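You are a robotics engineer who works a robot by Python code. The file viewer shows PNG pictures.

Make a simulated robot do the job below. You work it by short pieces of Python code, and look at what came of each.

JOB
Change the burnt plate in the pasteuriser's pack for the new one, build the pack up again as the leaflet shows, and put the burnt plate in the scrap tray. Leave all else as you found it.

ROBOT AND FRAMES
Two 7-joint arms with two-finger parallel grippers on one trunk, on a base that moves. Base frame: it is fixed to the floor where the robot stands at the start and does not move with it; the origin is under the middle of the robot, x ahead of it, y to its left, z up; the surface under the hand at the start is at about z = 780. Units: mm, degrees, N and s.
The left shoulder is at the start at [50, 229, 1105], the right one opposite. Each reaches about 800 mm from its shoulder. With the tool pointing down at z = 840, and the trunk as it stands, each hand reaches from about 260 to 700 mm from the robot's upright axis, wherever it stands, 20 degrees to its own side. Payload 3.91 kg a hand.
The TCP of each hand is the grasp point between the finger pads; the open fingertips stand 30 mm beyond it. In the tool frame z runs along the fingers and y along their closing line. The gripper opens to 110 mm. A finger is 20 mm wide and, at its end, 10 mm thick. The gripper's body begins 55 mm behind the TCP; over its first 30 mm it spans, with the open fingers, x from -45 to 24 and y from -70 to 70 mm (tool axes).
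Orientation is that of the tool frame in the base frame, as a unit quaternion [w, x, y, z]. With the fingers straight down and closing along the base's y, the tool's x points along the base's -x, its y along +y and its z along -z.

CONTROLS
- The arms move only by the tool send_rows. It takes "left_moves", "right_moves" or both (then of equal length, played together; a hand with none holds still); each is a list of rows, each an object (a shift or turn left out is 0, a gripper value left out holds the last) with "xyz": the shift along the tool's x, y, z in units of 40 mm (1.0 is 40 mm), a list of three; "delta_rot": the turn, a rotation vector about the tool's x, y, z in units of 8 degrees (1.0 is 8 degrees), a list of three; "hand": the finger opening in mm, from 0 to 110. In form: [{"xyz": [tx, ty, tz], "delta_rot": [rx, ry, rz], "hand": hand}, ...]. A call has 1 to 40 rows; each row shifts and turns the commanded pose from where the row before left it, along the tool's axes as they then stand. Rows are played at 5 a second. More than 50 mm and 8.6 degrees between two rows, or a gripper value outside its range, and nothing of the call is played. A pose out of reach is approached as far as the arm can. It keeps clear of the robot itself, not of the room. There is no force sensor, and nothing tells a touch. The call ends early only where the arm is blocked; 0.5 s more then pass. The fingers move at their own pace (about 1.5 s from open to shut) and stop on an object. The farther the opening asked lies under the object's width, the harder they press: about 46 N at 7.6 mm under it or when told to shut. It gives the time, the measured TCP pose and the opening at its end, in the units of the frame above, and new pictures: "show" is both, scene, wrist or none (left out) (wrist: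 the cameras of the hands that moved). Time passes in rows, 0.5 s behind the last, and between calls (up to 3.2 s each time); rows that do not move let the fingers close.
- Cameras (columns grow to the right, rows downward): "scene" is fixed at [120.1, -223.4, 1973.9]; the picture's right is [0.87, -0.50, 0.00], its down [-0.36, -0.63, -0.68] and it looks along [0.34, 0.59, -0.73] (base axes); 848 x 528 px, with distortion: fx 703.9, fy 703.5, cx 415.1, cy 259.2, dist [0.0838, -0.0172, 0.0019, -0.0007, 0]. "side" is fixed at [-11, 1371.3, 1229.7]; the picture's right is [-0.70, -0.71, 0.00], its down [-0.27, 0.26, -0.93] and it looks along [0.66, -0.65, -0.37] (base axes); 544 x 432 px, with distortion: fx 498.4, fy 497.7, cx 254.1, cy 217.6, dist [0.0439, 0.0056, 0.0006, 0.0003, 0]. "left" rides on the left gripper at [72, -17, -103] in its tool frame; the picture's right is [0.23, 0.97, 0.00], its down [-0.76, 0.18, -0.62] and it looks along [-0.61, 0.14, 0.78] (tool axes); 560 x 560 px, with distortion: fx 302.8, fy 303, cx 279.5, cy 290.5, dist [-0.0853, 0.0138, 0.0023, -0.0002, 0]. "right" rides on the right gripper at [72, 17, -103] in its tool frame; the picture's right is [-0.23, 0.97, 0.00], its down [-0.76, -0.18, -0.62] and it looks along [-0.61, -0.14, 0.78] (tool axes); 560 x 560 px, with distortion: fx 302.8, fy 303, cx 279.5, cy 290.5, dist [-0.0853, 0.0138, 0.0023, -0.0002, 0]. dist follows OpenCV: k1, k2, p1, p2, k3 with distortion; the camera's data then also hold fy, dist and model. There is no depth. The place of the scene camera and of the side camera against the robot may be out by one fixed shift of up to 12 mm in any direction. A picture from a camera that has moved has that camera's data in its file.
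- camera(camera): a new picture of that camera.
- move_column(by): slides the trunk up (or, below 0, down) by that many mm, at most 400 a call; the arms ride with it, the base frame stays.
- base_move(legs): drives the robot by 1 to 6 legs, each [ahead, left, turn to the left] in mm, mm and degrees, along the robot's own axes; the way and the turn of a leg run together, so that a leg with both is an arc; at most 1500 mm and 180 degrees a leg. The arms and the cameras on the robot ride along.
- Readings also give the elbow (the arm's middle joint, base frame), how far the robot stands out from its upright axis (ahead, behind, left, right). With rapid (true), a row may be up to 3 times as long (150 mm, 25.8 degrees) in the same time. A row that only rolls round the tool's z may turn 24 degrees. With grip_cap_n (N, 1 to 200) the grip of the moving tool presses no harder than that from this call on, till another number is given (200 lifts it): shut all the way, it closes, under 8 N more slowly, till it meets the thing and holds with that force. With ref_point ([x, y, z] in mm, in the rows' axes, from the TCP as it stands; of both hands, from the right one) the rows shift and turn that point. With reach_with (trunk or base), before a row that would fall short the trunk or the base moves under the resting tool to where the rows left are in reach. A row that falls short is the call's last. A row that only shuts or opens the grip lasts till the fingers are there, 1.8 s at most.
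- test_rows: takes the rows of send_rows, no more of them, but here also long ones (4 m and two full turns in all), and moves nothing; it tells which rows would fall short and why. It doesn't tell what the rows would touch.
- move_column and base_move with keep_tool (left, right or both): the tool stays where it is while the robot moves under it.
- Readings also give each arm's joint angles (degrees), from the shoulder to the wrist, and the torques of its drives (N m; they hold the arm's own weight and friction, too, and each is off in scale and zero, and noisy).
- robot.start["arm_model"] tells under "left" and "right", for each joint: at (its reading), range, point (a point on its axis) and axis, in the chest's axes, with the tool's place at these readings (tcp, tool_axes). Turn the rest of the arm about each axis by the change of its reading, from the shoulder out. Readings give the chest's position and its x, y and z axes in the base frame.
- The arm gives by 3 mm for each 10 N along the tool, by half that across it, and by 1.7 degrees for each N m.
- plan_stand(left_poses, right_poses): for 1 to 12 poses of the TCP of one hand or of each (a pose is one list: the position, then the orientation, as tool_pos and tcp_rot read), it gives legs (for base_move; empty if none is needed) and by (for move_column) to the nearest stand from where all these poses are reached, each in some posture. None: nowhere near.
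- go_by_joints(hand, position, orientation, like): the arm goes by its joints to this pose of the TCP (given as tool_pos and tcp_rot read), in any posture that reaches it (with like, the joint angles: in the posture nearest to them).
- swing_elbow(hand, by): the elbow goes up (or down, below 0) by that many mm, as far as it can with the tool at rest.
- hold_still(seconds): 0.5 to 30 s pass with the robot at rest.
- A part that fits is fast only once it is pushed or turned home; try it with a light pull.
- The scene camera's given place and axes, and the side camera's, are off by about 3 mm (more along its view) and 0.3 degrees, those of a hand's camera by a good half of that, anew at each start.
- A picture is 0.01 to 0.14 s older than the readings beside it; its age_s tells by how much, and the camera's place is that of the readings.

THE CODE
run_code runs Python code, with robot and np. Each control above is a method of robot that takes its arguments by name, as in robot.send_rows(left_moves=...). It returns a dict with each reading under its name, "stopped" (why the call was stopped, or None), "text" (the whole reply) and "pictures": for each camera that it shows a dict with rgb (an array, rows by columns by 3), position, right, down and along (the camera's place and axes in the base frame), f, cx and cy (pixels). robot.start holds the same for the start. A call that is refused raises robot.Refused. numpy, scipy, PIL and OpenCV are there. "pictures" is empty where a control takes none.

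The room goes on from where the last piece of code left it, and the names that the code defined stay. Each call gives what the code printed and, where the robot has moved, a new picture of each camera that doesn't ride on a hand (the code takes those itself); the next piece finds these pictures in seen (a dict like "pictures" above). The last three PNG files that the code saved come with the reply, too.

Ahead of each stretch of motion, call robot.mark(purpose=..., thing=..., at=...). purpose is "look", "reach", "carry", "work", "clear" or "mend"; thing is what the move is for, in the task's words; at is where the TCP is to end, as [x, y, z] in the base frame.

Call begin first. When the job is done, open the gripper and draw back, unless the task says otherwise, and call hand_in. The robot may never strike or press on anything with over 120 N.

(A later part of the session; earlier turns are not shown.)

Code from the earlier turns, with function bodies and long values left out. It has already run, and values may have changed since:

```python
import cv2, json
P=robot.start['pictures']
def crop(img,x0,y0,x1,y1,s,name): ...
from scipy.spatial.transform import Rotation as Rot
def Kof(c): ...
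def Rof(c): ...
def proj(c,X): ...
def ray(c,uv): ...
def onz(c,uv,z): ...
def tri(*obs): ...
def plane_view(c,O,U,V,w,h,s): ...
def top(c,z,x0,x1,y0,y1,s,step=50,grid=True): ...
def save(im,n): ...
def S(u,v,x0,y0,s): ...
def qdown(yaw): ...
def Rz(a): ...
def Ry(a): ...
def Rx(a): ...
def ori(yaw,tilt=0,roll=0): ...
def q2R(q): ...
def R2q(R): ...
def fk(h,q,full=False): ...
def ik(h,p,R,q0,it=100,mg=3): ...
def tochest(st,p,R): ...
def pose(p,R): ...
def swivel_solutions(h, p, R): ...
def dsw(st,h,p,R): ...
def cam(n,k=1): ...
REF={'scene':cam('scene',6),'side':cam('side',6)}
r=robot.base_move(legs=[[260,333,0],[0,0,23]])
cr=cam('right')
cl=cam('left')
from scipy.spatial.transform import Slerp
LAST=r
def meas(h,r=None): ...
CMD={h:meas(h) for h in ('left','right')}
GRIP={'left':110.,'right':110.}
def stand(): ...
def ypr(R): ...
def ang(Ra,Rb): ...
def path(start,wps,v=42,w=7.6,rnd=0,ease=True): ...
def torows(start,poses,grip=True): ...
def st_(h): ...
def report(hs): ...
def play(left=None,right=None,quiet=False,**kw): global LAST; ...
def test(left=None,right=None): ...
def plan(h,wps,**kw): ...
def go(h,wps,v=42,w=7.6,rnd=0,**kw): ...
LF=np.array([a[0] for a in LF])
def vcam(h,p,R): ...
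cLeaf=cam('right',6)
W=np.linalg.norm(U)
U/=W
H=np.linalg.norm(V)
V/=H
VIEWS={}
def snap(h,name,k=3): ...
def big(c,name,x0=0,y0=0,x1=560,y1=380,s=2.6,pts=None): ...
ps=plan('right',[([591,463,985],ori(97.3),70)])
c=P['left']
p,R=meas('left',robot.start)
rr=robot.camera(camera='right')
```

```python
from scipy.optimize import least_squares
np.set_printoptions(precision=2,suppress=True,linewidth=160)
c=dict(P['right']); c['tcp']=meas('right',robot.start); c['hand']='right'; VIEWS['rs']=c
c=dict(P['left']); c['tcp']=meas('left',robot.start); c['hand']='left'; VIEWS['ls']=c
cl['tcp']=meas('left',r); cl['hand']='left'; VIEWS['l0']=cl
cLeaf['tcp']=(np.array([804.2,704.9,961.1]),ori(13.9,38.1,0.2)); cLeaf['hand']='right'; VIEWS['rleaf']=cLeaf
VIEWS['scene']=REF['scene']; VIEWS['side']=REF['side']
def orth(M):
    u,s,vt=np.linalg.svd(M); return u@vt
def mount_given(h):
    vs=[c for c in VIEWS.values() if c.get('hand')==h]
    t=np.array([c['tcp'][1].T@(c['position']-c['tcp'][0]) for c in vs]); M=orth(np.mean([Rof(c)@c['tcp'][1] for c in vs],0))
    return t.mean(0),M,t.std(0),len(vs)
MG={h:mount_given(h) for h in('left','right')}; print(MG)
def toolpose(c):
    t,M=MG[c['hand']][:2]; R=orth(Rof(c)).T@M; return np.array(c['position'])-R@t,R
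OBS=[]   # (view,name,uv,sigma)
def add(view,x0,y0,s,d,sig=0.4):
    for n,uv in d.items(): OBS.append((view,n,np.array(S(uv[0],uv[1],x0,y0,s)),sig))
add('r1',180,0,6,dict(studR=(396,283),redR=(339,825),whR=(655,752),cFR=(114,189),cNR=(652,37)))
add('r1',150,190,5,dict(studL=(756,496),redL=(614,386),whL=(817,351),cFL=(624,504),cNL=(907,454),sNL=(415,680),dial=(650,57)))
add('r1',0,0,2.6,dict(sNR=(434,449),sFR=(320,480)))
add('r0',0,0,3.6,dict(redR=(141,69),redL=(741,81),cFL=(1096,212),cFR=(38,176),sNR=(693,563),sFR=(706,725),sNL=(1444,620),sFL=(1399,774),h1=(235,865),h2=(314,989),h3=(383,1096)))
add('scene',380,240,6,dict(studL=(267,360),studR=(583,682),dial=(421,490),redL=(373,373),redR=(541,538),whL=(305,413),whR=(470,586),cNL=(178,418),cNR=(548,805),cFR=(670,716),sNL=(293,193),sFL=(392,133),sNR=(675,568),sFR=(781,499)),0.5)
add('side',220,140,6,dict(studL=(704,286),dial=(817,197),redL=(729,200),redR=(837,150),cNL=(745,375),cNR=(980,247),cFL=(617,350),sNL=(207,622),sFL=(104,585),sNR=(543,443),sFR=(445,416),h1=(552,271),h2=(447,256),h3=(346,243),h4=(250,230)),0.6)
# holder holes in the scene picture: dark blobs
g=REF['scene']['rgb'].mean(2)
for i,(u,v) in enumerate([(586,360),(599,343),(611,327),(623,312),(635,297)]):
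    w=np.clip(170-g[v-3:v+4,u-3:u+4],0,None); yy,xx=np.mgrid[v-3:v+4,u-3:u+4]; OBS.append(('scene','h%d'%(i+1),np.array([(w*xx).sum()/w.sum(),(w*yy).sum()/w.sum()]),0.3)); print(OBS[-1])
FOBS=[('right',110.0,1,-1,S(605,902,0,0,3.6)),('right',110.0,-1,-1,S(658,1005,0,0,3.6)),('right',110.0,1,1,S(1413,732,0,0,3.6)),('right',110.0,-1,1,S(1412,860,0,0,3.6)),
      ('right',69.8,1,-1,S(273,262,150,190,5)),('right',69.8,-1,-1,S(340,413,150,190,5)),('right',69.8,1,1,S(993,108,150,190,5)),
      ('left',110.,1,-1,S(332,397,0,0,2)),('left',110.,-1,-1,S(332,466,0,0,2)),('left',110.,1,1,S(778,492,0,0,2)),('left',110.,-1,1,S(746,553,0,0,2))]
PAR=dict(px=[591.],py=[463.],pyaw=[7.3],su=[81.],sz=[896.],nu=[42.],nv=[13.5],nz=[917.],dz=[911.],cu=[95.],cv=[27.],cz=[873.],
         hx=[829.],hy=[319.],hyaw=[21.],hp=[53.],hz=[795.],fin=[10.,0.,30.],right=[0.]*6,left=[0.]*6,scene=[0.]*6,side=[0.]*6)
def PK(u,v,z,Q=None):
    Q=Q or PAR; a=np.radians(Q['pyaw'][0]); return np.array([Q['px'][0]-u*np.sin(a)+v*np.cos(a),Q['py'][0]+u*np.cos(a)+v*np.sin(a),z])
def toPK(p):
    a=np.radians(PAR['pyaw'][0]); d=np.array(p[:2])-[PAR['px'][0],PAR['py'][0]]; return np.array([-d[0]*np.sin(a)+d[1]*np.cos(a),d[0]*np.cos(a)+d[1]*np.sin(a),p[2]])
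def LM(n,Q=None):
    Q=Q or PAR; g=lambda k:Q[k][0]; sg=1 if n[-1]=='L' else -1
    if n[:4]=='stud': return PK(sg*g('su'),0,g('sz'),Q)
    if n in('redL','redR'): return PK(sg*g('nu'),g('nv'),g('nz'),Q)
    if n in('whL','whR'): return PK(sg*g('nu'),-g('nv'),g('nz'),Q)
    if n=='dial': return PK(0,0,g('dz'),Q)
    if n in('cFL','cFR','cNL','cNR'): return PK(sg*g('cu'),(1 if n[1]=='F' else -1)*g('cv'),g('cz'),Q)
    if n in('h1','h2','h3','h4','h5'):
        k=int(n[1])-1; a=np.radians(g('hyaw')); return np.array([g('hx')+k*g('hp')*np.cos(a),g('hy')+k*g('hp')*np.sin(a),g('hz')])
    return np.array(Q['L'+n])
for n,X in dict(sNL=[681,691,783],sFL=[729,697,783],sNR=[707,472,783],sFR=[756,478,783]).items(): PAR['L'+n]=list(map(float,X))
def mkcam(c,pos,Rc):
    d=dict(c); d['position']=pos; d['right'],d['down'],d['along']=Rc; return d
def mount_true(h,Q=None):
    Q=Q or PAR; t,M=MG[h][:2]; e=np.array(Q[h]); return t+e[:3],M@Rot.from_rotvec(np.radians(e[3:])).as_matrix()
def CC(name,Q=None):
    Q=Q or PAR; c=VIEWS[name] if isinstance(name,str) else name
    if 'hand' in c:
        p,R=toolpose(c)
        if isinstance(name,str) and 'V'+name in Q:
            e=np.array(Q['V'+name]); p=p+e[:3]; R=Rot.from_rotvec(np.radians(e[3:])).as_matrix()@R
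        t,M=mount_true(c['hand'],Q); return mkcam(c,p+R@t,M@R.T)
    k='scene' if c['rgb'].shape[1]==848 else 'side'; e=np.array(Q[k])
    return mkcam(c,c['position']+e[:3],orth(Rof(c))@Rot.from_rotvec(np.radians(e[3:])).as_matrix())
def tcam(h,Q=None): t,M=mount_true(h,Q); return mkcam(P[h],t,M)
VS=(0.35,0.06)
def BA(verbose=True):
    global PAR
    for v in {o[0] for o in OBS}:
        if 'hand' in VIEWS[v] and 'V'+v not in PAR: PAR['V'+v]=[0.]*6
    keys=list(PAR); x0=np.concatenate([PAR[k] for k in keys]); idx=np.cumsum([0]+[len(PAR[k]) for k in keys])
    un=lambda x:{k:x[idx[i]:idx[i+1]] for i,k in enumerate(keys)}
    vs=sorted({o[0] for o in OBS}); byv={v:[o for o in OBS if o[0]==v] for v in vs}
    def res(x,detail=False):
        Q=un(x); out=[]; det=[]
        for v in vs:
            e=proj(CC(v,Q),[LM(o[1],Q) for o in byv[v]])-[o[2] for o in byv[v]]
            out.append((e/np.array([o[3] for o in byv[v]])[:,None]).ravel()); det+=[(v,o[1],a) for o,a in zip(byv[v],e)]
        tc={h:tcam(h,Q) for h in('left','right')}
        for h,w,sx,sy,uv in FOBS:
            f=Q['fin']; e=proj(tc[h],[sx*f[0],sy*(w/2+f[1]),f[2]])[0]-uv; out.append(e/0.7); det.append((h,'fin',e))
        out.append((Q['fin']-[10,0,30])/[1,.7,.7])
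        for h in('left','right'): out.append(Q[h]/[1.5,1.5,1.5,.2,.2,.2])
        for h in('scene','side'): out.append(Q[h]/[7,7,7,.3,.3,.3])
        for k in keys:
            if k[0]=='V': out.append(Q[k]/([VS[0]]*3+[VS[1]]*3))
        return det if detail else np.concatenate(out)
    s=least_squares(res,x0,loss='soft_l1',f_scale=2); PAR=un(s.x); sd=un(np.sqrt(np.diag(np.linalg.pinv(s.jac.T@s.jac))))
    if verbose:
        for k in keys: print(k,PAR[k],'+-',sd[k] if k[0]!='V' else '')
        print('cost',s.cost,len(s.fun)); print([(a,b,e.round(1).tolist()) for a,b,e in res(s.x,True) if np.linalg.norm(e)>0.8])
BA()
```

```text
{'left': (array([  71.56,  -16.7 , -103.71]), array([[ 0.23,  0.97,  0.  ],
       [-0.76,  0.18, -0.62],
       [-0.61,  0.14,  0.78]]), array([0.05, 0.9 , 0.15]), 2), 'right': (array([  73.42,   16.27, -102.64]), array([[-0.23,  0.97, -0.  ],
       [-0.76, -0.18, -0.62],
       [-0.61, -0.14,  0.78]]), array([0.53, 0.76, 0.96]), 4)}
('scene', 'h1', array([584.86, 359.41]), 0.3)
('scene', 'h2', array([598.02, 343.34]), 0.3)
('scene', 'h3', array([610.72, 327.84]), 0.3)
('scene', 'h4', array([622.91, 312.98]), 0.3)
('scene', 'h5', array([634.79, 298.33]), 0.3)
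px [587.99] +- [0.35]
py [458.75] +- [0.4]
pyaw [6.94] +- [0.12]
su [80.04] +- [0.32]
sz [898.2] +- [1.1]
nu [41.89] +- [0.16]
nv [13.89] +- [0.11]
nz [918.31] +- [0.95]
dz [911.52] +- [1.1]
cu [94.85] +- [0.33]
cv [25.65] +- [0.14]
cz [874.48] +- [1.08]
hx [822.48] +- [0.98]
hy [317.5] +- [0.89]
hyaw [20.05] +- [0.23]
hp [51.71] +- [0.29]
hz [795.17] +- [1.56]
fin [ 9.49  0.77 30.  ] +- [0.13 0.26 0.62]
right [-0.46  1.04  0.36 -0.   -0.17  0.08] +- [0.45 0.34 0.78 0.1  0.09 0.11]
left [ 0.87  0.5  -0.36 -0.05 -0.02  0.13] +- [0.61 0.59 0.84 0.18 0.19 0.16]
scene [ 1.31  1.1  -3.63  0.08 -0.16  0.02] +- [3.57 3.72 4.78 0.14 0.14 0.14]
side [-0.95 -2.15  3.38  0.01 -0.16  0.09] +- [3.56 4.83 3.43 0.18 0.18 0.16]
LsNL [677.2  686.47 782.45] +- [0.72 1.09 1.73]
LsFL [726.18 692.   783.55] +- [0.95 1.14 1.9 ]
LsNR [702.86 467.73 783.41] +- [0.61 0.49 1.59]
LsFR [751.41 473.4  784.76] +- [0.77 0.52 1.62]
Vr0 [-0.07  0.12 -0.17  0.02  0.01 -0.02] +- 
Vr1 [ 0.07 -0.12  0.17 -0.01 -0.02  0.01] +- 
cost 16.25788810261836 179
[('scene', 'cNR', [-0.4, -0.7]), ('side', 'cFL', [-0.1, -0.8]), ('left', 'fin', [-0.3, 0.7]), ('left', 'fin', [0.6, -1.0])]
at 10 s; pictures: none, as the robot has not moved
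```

```python
def circ(X,r,n=48):
    a=np.linspace(0,2*np.pi,n+1); return np.array(X,float)+np.stack([r*np.cos(a),r*np.sin(a),0*a],1)
def over(c,box,s,lines,col=(255,255,0),gam=0.75,dots=False):
    x0,y0,x1,y1=[int(a) for a in box]; x0=max(x0,0); y0=max(y0,0)
    im=cv2.resize((255*(c['rgb'][y0:y1,x0:x1]/255.)**gam).astype(np.uint8),None,fx=s,fy=s,interpolation=cv2.INTER_CUBIC)
    for L in lines:
        uv=((proj(c,L)-[x0,y0]+.5)*s-.5)*8
        if dots or len(uv)==1:
            for a in uv: cv2.circle(im,tuple(int(round(b)) for b in a),9,col,-1,cv2.LINE_AA,3)
        else: cv2.polylines(im,[uv.round().astype(np.int32)],False,col,1,cv2.LINE_AA,3)
    return im
def Z(X,z): return np.array([X[0],X[1],z],float)
def model():
    L=[]
    for n in('redL','redR','whL','whR'):
        X=LM(n); L+=[circ(Z(X,z),r,24) for z,r in[(874.5,8),(884.5,8),(900.5,8),(918.3,4.5)]]
    X=LM('dial'); L+=[circ(Z(X,z),r) for z,r in[(911.5,16),(901.5,16)]]
    for n in('studL','studR'):
        X=LM(n); L+=[circ(Z(X,z),r) for z,r in[(891,15),(877.5,15)]]
    return L
save(over(CC('r0'),(0,0,330,60),4.6,model(),dots=True),'a.png')
save(over(CC('r1'),(215,160,350,310),8,model(),dots=True),'b.png')
save(over(CC('side'),(315,160,392,250),14,model(),dots=True),'c.png')
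```

```text
at 10 s; pictures: a.png, b.png, c.png
```

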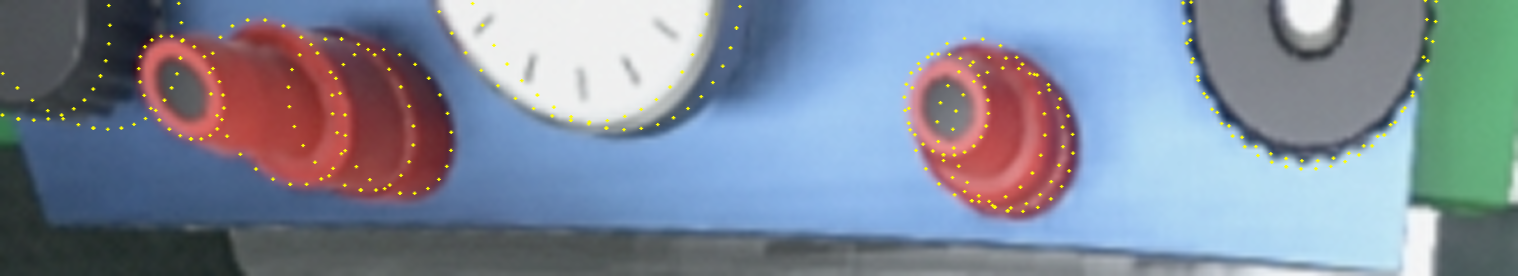

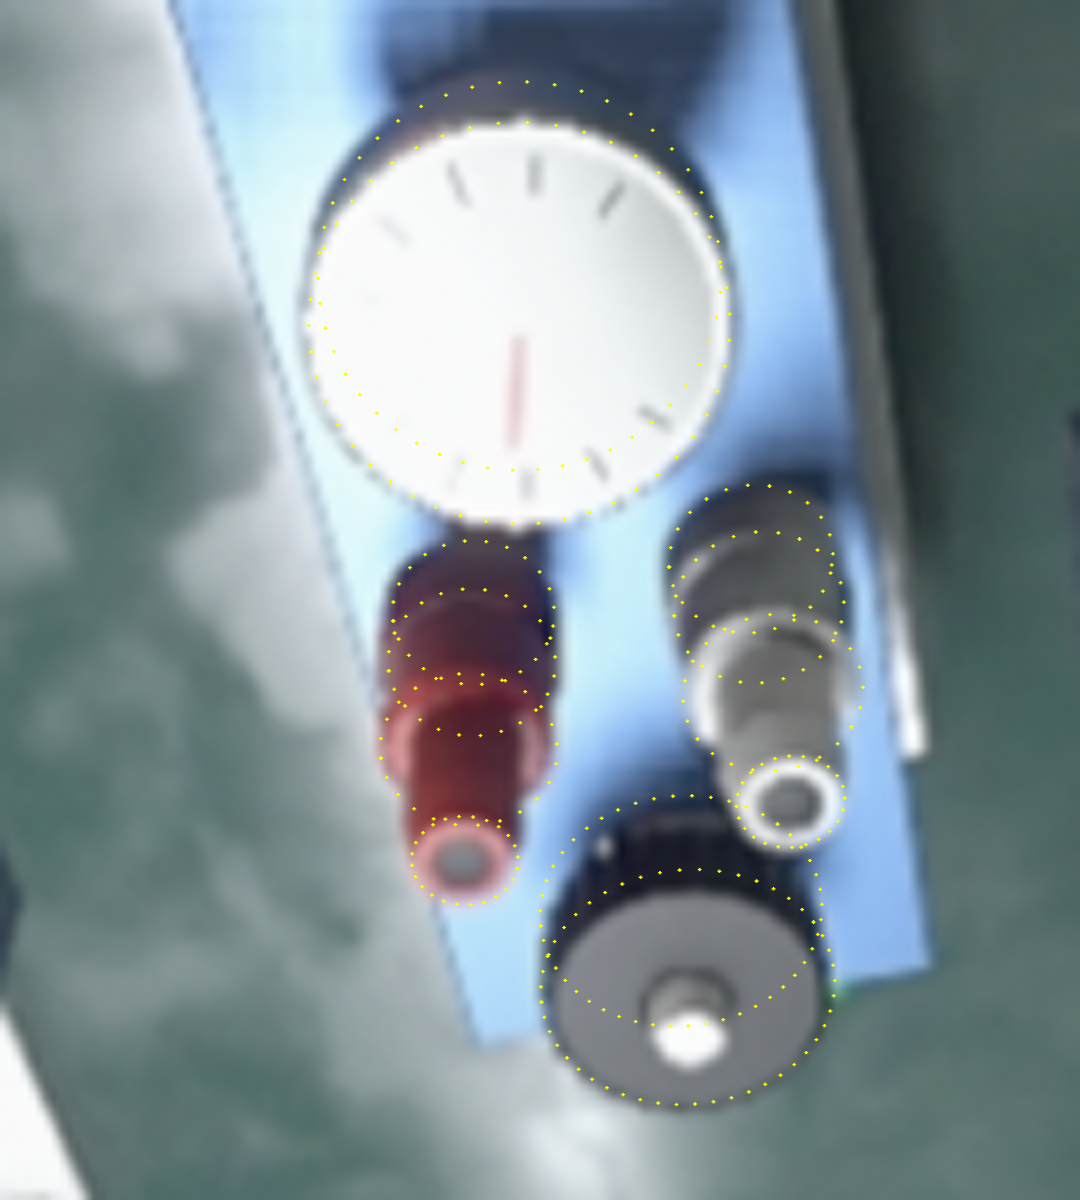

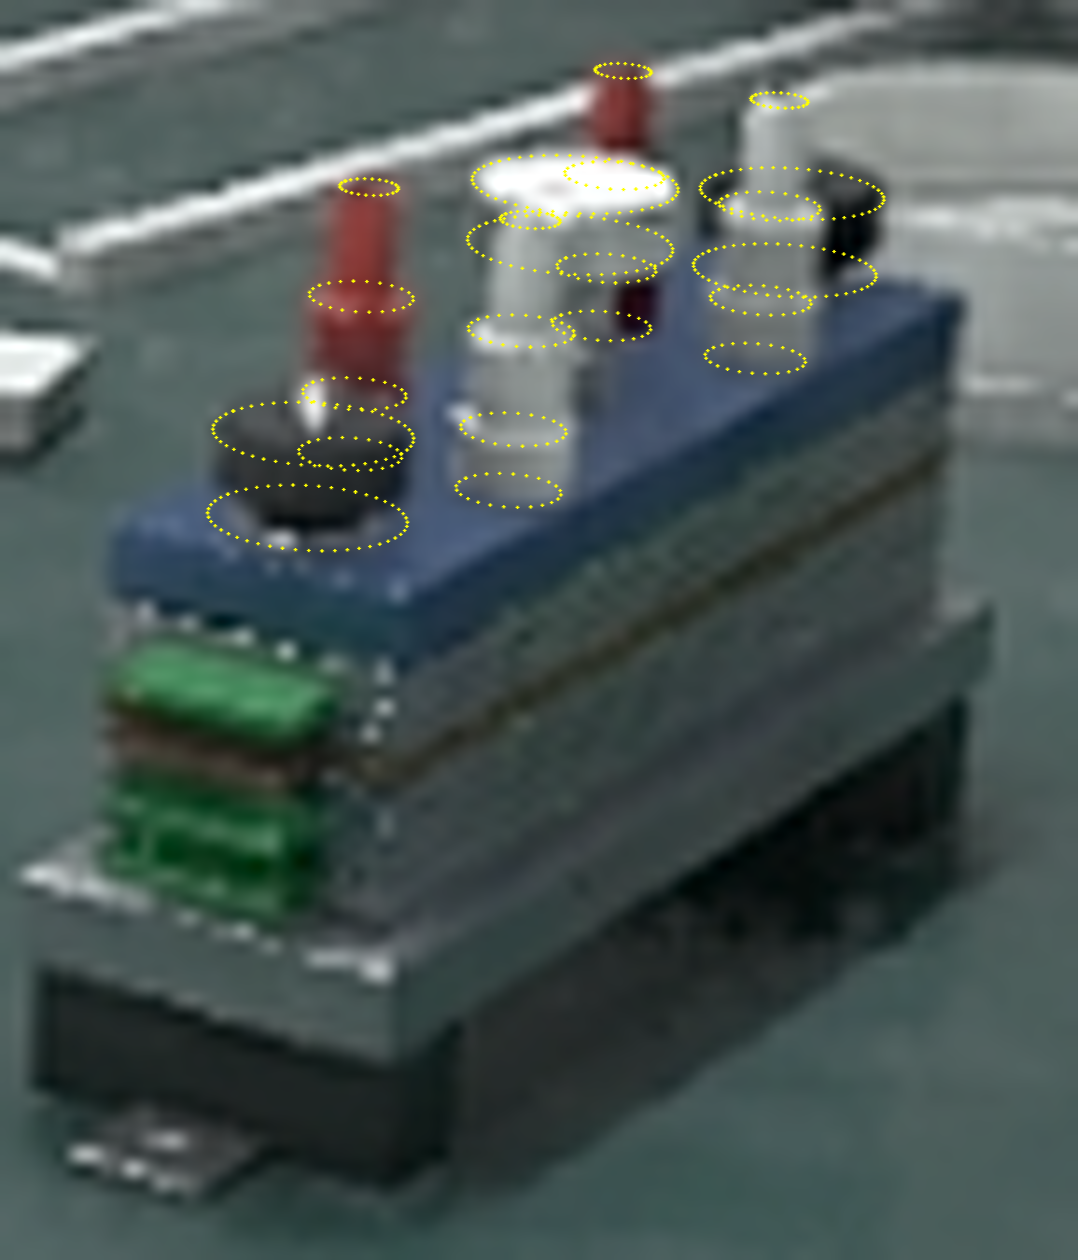

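```python
YP=float(PAR['pyaw'][0])
def dev(name):
    c=VIEWS[name]; p,R=toolpose(c); print(name,'campose',p,'-cmd',p-c['cmd'][0],np.degrees(Rot.from_matrix(R@c['cmd'][1].T).as_rotvec()),'| read-campose',c['tcp'][0]-p,np.degrees(Rot.from_matrix(c['tcp'][1]@R.T).as_rotvec()))
dev('r1')
p,R=toolpose(VIEWS['r0']); print(p-VIEWS['r0']['tcp'][0],np.degrees(Rot.from_matrix(R@VIEWS['r0']['tcp'][1].T).as_rotvec()))
# take over the belief of the commanded pose from the better reading
p,R=toolpose(VIEWS['r1']); CMD['right']=((p+CMD['right'][0])/2,Slerp([0,1],Rot.from_matrix([R,CMD['right'][1]]))(0.3).as_matrix())
robot.mark(purpose='reach',thing='the dial thermometer',at=list(PK(0,0,927)))
go('right',[(PK(0,0,950),ori(YP+90),50),(PK(0,0,927),None,50,15)],v=25)
c=snap('right','r2'); dev('r2'); save(over(CC('r2'),(130,0,460,350),3.6,model(),dots=True),'a.png')
```

```text
r1 campose [588.68 463.17 986.02] -cmd [-2.32  0.17  1.02] [-0.04 -0.12  0.34] | read-campose [1.02 0.53 0.18] [-0.04  0.03  0.07]
[ 0.02 -0.75  1.51] [ 0.05 -0.03 -0.01]
right t 11.3 pos [589.9 459.7 928.9] ypr [97.22  0.08 -0.09] err [1.91 0.95 1.9 ] [0.09, -0.08, 0.28] grip 49.8 
   q [87.4, 22.8, -84.4, 114.2, 89.6, -95.2, 18.2] tau [15.31, 0.5, 7.21, 0.47, 0.14, -0.05, -0.02] elb [699.3, 178.8, 1090.6]
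r2 campose [588.76 459.38 928.89] -cmd [0.78 0.63 1.89] [ 0.01 -0.19  0.12] | read-campose [1.14 0.32 0.01] [0.08 0.11 0.16]
at 11 s; pictures: scene, side, a.png
```

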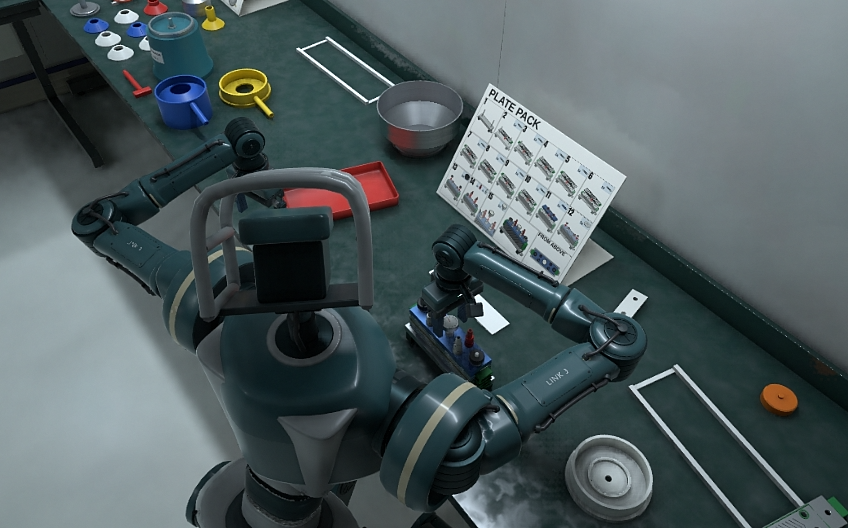

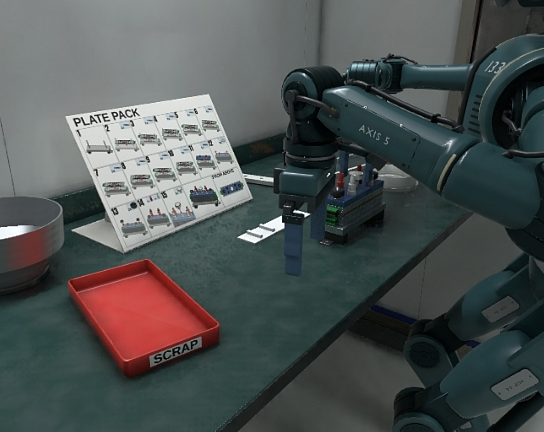

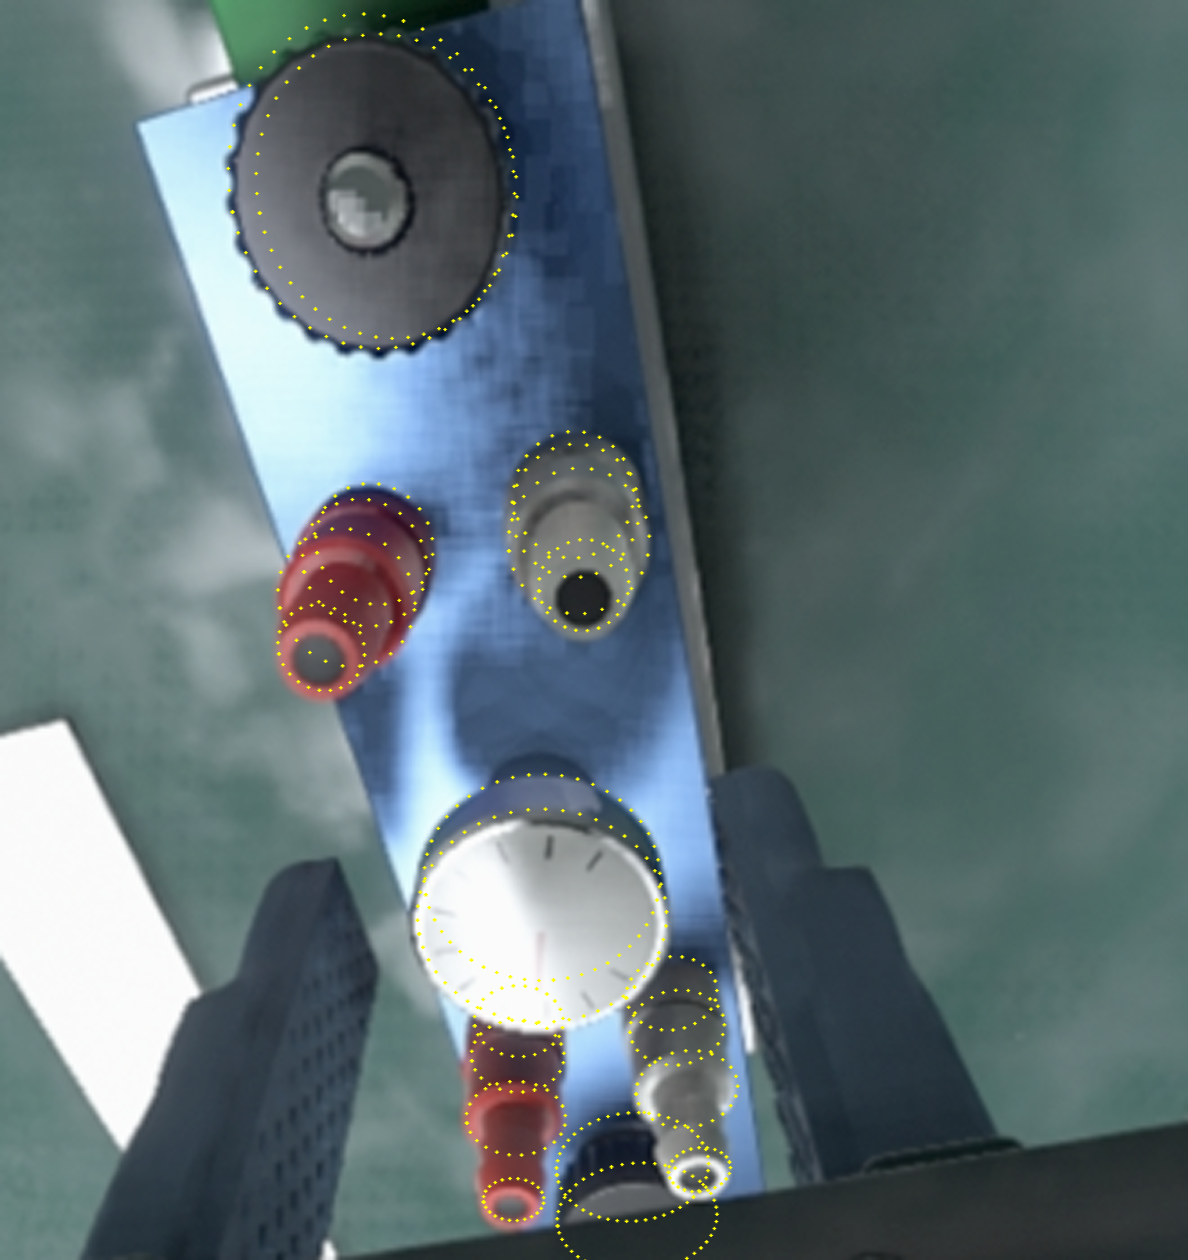

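```python
add('r2',130,0,3.6,dict(studR=(364,198),redR=(320,658),whR=(584,598),cFR=(136,125),redL=(512,1207),whL=(698,1177),dial=(541,929)))
FOBS+=[('right',50.,1,-1,S(336,857,130,0,3.6)),('right',50.,-1,-1,S(379,972,130,0,3.6)),('right',50.,1,1,S(709,779,130,0,3.6))]
VS=(0.7,0.08)
MG={h:mount_given(h) for h in('left','right')}; print(MG['right'][0],MG['right'][2])
BA()
def fitpose(name):
    c=CC(name); t,M=mount_true(c['hand']); R=Rof(c).T@M; return c['position']-R@t,R
for n in('r1','r2'):
    p,R=fitpose(n); print(n,p,ypr(R),toPK(p),'read',VIEWS[n]['tcp'][0],'cmd',VIEWS[n]['cmd'][0])
```

```text
[  73.42   16.58 -102.66] [0.47 0.92 0.86]
px [588.22] +- [0.45]
py [459.16] +- [0.55]
pyaw [6.93] +- [0.12]
su [80.02] +- [0.35]
sz [898.09] +- [1.22]
nu [41.83] +- [0.19]
nv [13.92] +- [0.09]
nz [918.48] +- [1.08]
dz [911.34] +- [1.13]
cu [94.68] +- [0.39]
cv [25.7] +- [0.15]
cz [874.82] +- [1.22]
hx [822.46] +- [1.16]
hy [318.04] +- [0.98]
hyaw [20.05] +- [0.23]
hp [51.66] +- [0.3]
hz [795.4] +- [1.67]
fin [ 9.5   0.65 29.9 ] +- [0.12 0.24 0.62]
right [-0.63  0.84  0.62 -0.01 -0.16  0.1 ] +- [0.46 0.33 0.81 0.1  0.09 0.11]
left [ 0.75  0.54 -0.2  -0.05 -0.02  0.13] +- [0.59 0.59 0.81 0.18 0.19 0.16]
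scene [ 1.9   2.18 -4.6   0.08 -0.16  0.02] +- [3.7  3.91 5.   0.14 0.14 0.15]
side [-0.06 -2.91  3.17  0.   -0.16  0.08] +- [3.65 5.01 3.44 0.18 0.18 0.16]
LsNL [677.32 686.52 782.84] +- [0.82 1.28 1.82]
LsFL [726.26 692.06 783.83] +- [1.04 1.32 1.99]
LsNR [702.96 468.12 783.76] +- [0.75 0.65 1.71]
LsFR [751.44 473.78 785.12] +- [0.93 0.68 1.74]
Vr0 [-0.06  0.49 -0.11  0.02  0.02 -0.03] +- 
Vr1 [ 0.12  0.14  0.38 -0.01 -0.03 -0.  ] +- 
Vr2 [-0.07 -0.65 -0.25 -0.01  0.01  0.03] +- 
cost 21.037511807842286 205
[('scene', 'cNR', [-0.4, -0.8]), ('side', 'cFL', [-0.1, -0.9]), ('right', 'fin', [0.4, 0.7]), ('left', 'fin', [-0.3, 0.8]), ('left', 'fin', [0.6, -0.9])]
r1 [589.03 463.37 986.41] [97.67 -0.05 -0.12] [  4.08   1.31 986.41] read [589.7 463.7 986.2] cmd [591. 463. 985.]
r2 [588.92 458.79 928.64] [97.12 -0.01 -0.15] [ -0.46   0.65 928.64] read [589.9 459.7 928.9] cmd [587.99 458.75 927.  ]
at 11 s; pictures: none, as the robot has not moved
```

```python
def rel(h,d,g=None,R=None,v=None):
    wp=(CMD[h][0]+np.array(d,float),R,g)
    return wp+(v,) if v else wp
def grip(h,w,cap=None,d=(0,0,0),**kw):
    if cap: kw['grip_cap_n']=cap
    ps=[(CMD[h][0].copy(),CMD[h][1],float(w))]
    if np.any(d): ps=[(CMD[h][0]+np.array(d,float),CMD[h][1],GRIP[h]),(CMD[h][0]+np.array(d,float),CMD[h][1],float(w))]
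    return play(**{h:ps},**kw)
robot.mark(purpose='work',thing='the dial thermometer',at=list(PK(0,0,933)))
grip('right',0,30,d=(-0.6,0.3,-1.0))
c=snap('right','r3'); dev('r3')
go('right',[rel('right',(0,0,6))],v=3)
c=snap('right','r4'); dev('r4')
save(np.hstack([over(CC(n),(200,120,380,350),4,[]) for n in('r3','r4')]),'a.png')
```

```text
right t 12.5 pos [587.7 457.9 926.9] ypr [96.81 -0.01 -0.16] err [ 0.31 -1.15  0.9 ] [0.01, -0.16, -0.13] grip 32.8 
   q [87.3, 22.7, -84.5, 114.2, 89.5, -95.1, 18.6] tau [15.13, 0.1, 7.48, 1.03, 0.12, -0.07, -0.09] elb [699.3, 178.8, 1090.6]
r3 campose [587.06 459.58 927.96] -cmd [-0.33  0.53  1.96] [ 0.07 -0.17 -0.2 ] | read-campose [ 0.64 -1.68 -1.06] [-0.06  0.01  0.07]
right t 13.5 pos [588.3 459.2 930.1] ypr [96.81 -0.01 -0.16] err [ 0.91  0.15 -1.9 ] [0.01, -0.16, -0.13] grip 32.8 
   q [87.5, 22.6, -84.3, 114.2, 89.7, -95.4, 18.8] tau [19.4, -0.69, 10.49, 0.53, 0.36, 0.09, -0.09] elb [697.7, 180.1, 1093.8]
r4 campose [587.47 459.39 929.85] -cmd [ 0.08  0.34 -2.15] [-0.1  -0.27 -0.14] | read-campose [ 0.83 -0.19  0.25] [0.11 0.11 0.01]
at 13 s; pictures: scene, side, a.png
```

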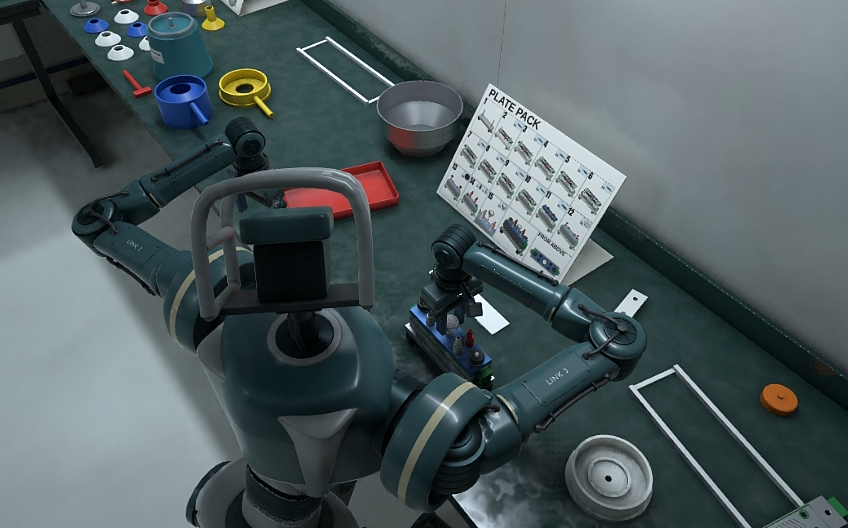

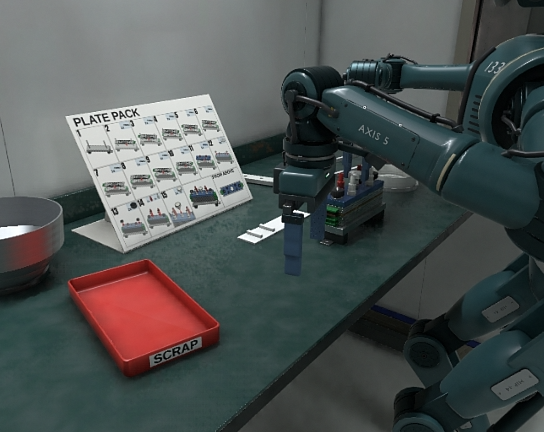

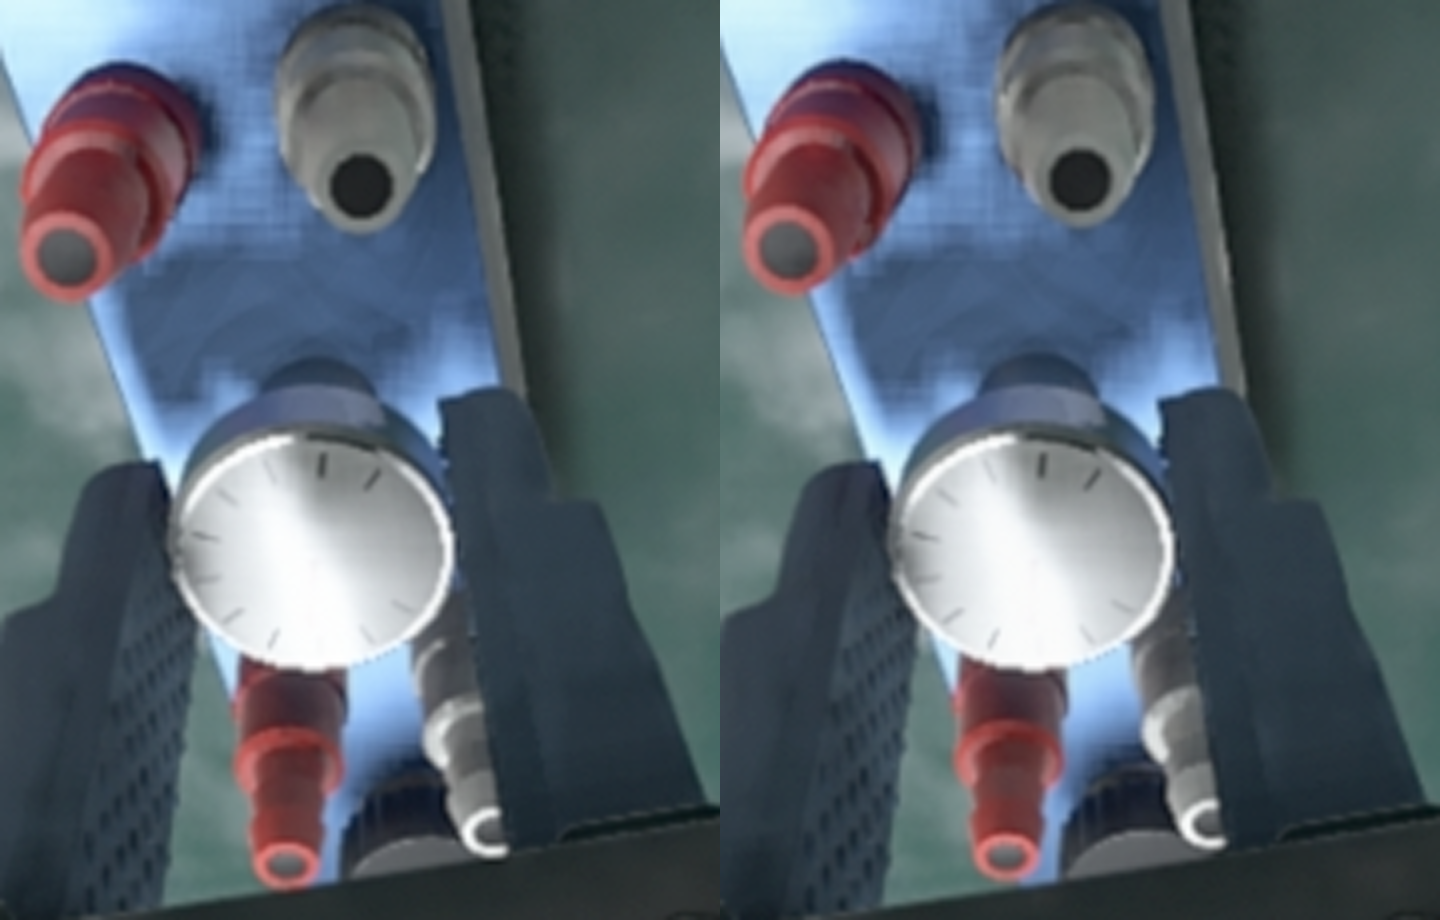

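```python
def force(h,tau0,r=None):
    r=r or LAST; q=r[h+'_joint angles']; p,R,pts,axs=fk(h,q,True); J=np.cross(axs,(p-pts)/1000.)
    F=np.linalg.lstsq(J,np.array(r[h+'_joint torques'])-np.array(tau0),rcond=None)[0]
    return Rz(stand()[2])@F
tau3=[15.13,0.1,7.48,1.03,0.12,-0.07,-0.09]
print('F',force('right',tau3))
GD=dict(cmd=np.array(VIEWS['r3']['cmd'][0]))
go('right',[rel('right',(0,0,16))],v=5)
print('F',force('right',tau3))
c=snap('right','r5'); dev('r5')
cs=cam('side',3)
save(over(CC('r5'),(200,100,380,350),4,[]),'a.png'); save(over(CC(cs),(315,140,392,220),12,[]),'b.png')
```

```text
F [ 0.15  1.64 11.36]
right t 14.7 pos [589.3 459.8 948. ] ypr [96.81  0.15 -0.17] err [1.91 0.75 0.  ] [0.17, -0.15, -0.13] grip 32.8 
   q [88.4, 22.5, -83.1, 113.9, 91.1, -96.3, 18.6] tau [16.08, -0.14, 7.32, 0.3, 0.16, -0.2, 0.0] elb [696.5, 183.1, 1105.3]
F [1.16 1.02 0.67]
r5 campose [587.64 460.48 948.24] -cmd [0.25 1.43 0.24] [ 0.07 -0.12 -0.18] | read-campose [ 1.66 -0.68 -0.24] [ 0.1  -0.04  0.05]
at 15 s; pictures: scene, side, a.png, b.png
```

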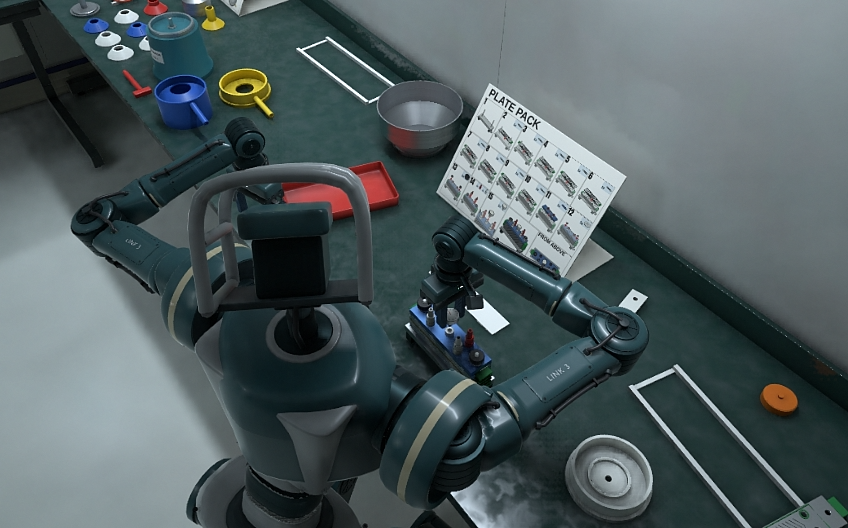

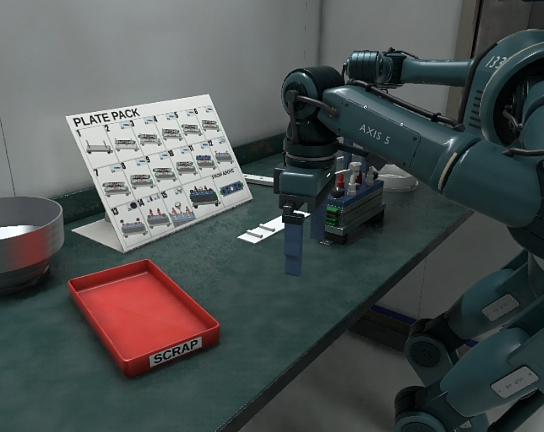

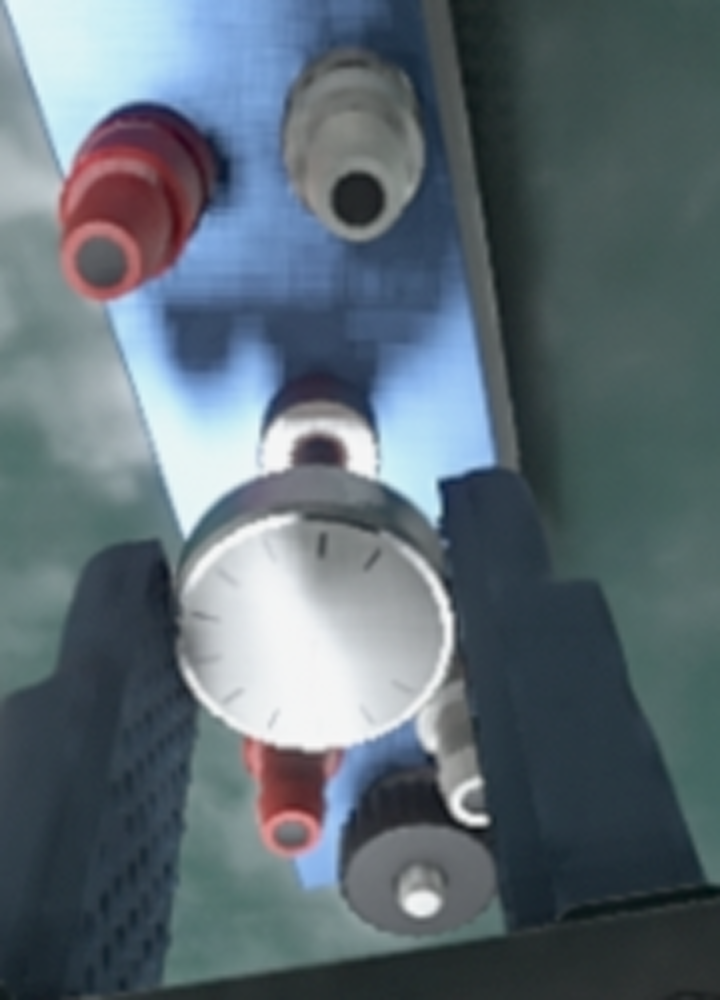

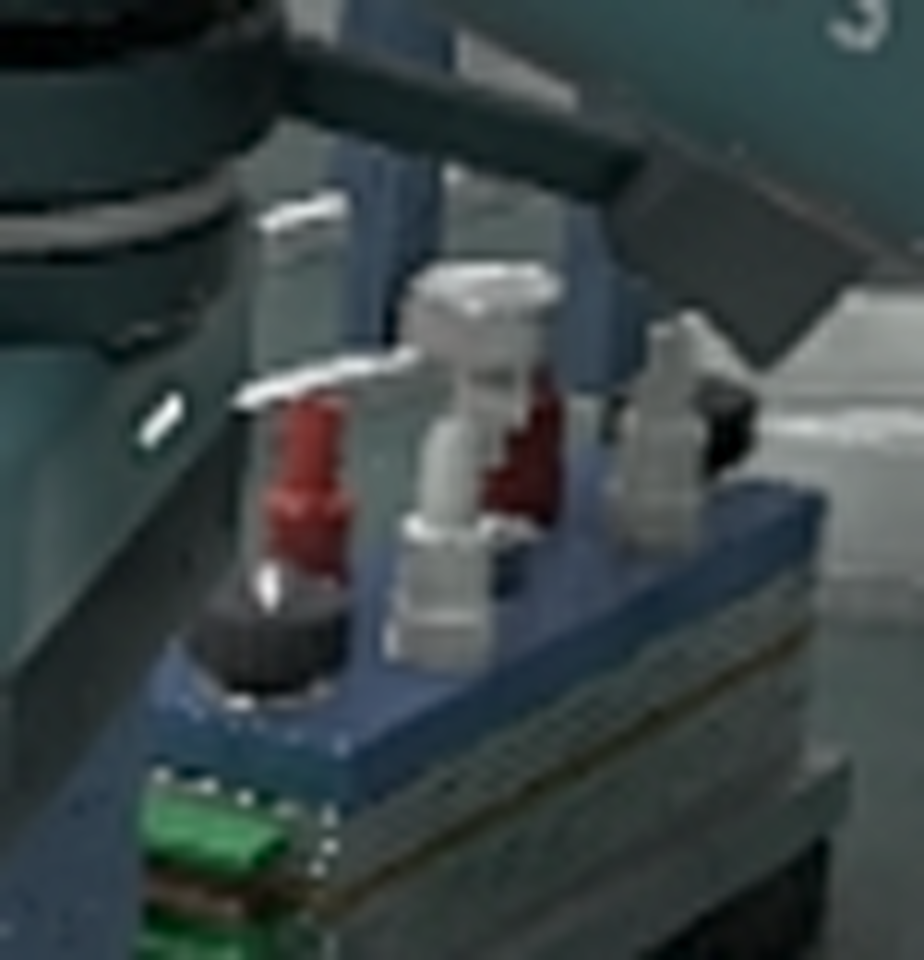

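```python
def intool(h,uv,z): return onz(tcam(h),uv,z)
print('dial in tool',intool('right',S(315,630,200,100,4),16.3))
H1=LM('h1')
ps=plan('right',[(Z(CMD['right'][0],978),None),(Z(H1,930),ori(25)),(Z(H1,862),ori(20))],rnd=0.8)
test(right=ps)
robot.mark(purpose='carry',thing='the dial thermometer',at=list(Z(H1,839)))
play(right=ps)
c=snap('right','r6'); dev('r6')
print('chest',LAST['chest position'])
save(over(CC('r6'),(130,60,460,350),4,[circ(LM('h%d'%i),4,16) for i in range(1,6)],dots=True,gam=1),'a.png')
```

```text
dial in tool [ 0.69  0.23 16.3 ]
right 13 every row is in reach
right t 17.8 pos [823.2 315.2 861.8] ypr [19.81 -0.13 -0.09] err [ 0.74 -2.84 -0.2 ] [-0.13, 0.09, -0.19] grip 32.8 
   q [80.6, 46.4, -85.4, 87.7, 83.6, -87.6, 45.3] tau [16.79, 1.26, 7.36, 1.61, 0.1, -0.05, -0.06] elb [678.3, 52.5, 1066.2]
r6 campose [824.43 314.9  864.54] -cmd [ 1.98 -3.14  2.54] [-0.18  0.13 -0.08] | read-campose [-1.23  0.3  -2.74] [ 0.05 -0.04 -0.11]
chest [249.7, 342.8, 1103.3]
at 18 s; pictures: scene, side, a.png
```

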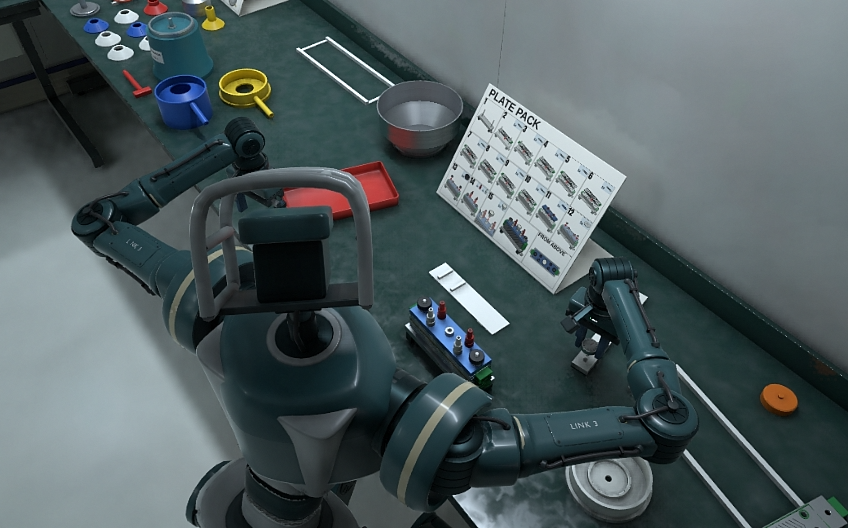

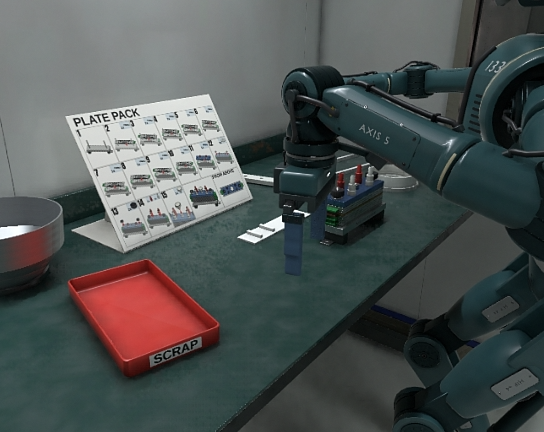

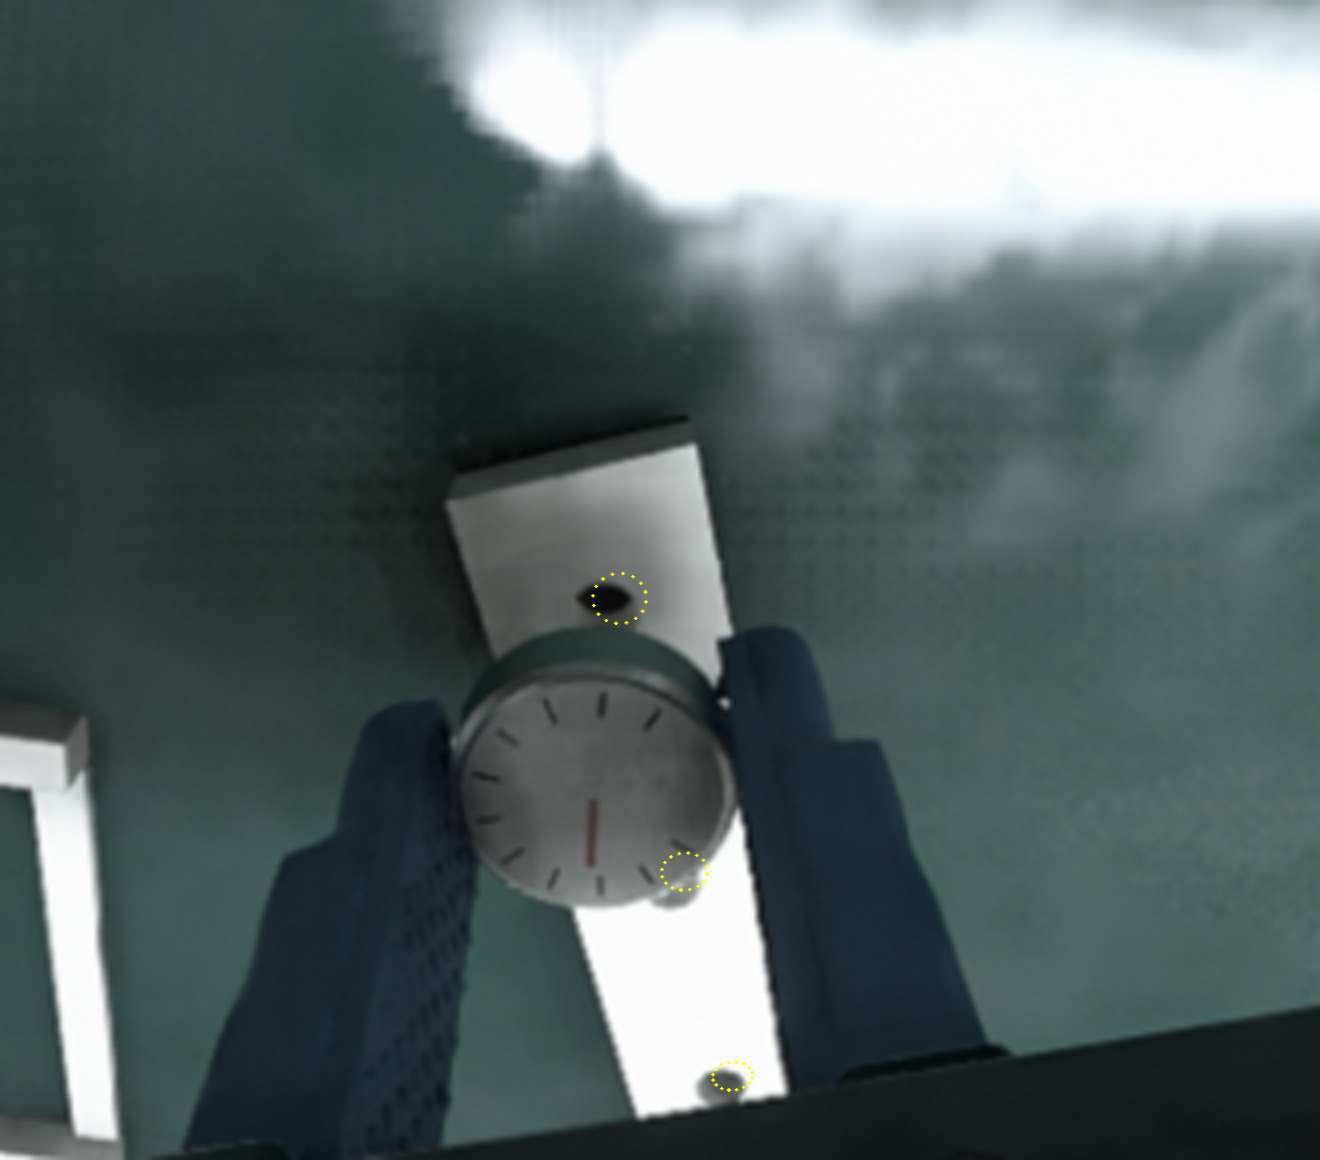

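```python
save(over(VIEWS['r6'],(230,155,330,240),12,[],gam=0.6),'a.png')
save(over(REF['scene'],(560,280,660,380),11,[],gam=1),'b.png')
save(over(VIEWS['r0'],(30,205,130,325),10,[],gam=1),'c.png')
```

```text
at 18 s; pictures: a.png, b.png, c.png
```

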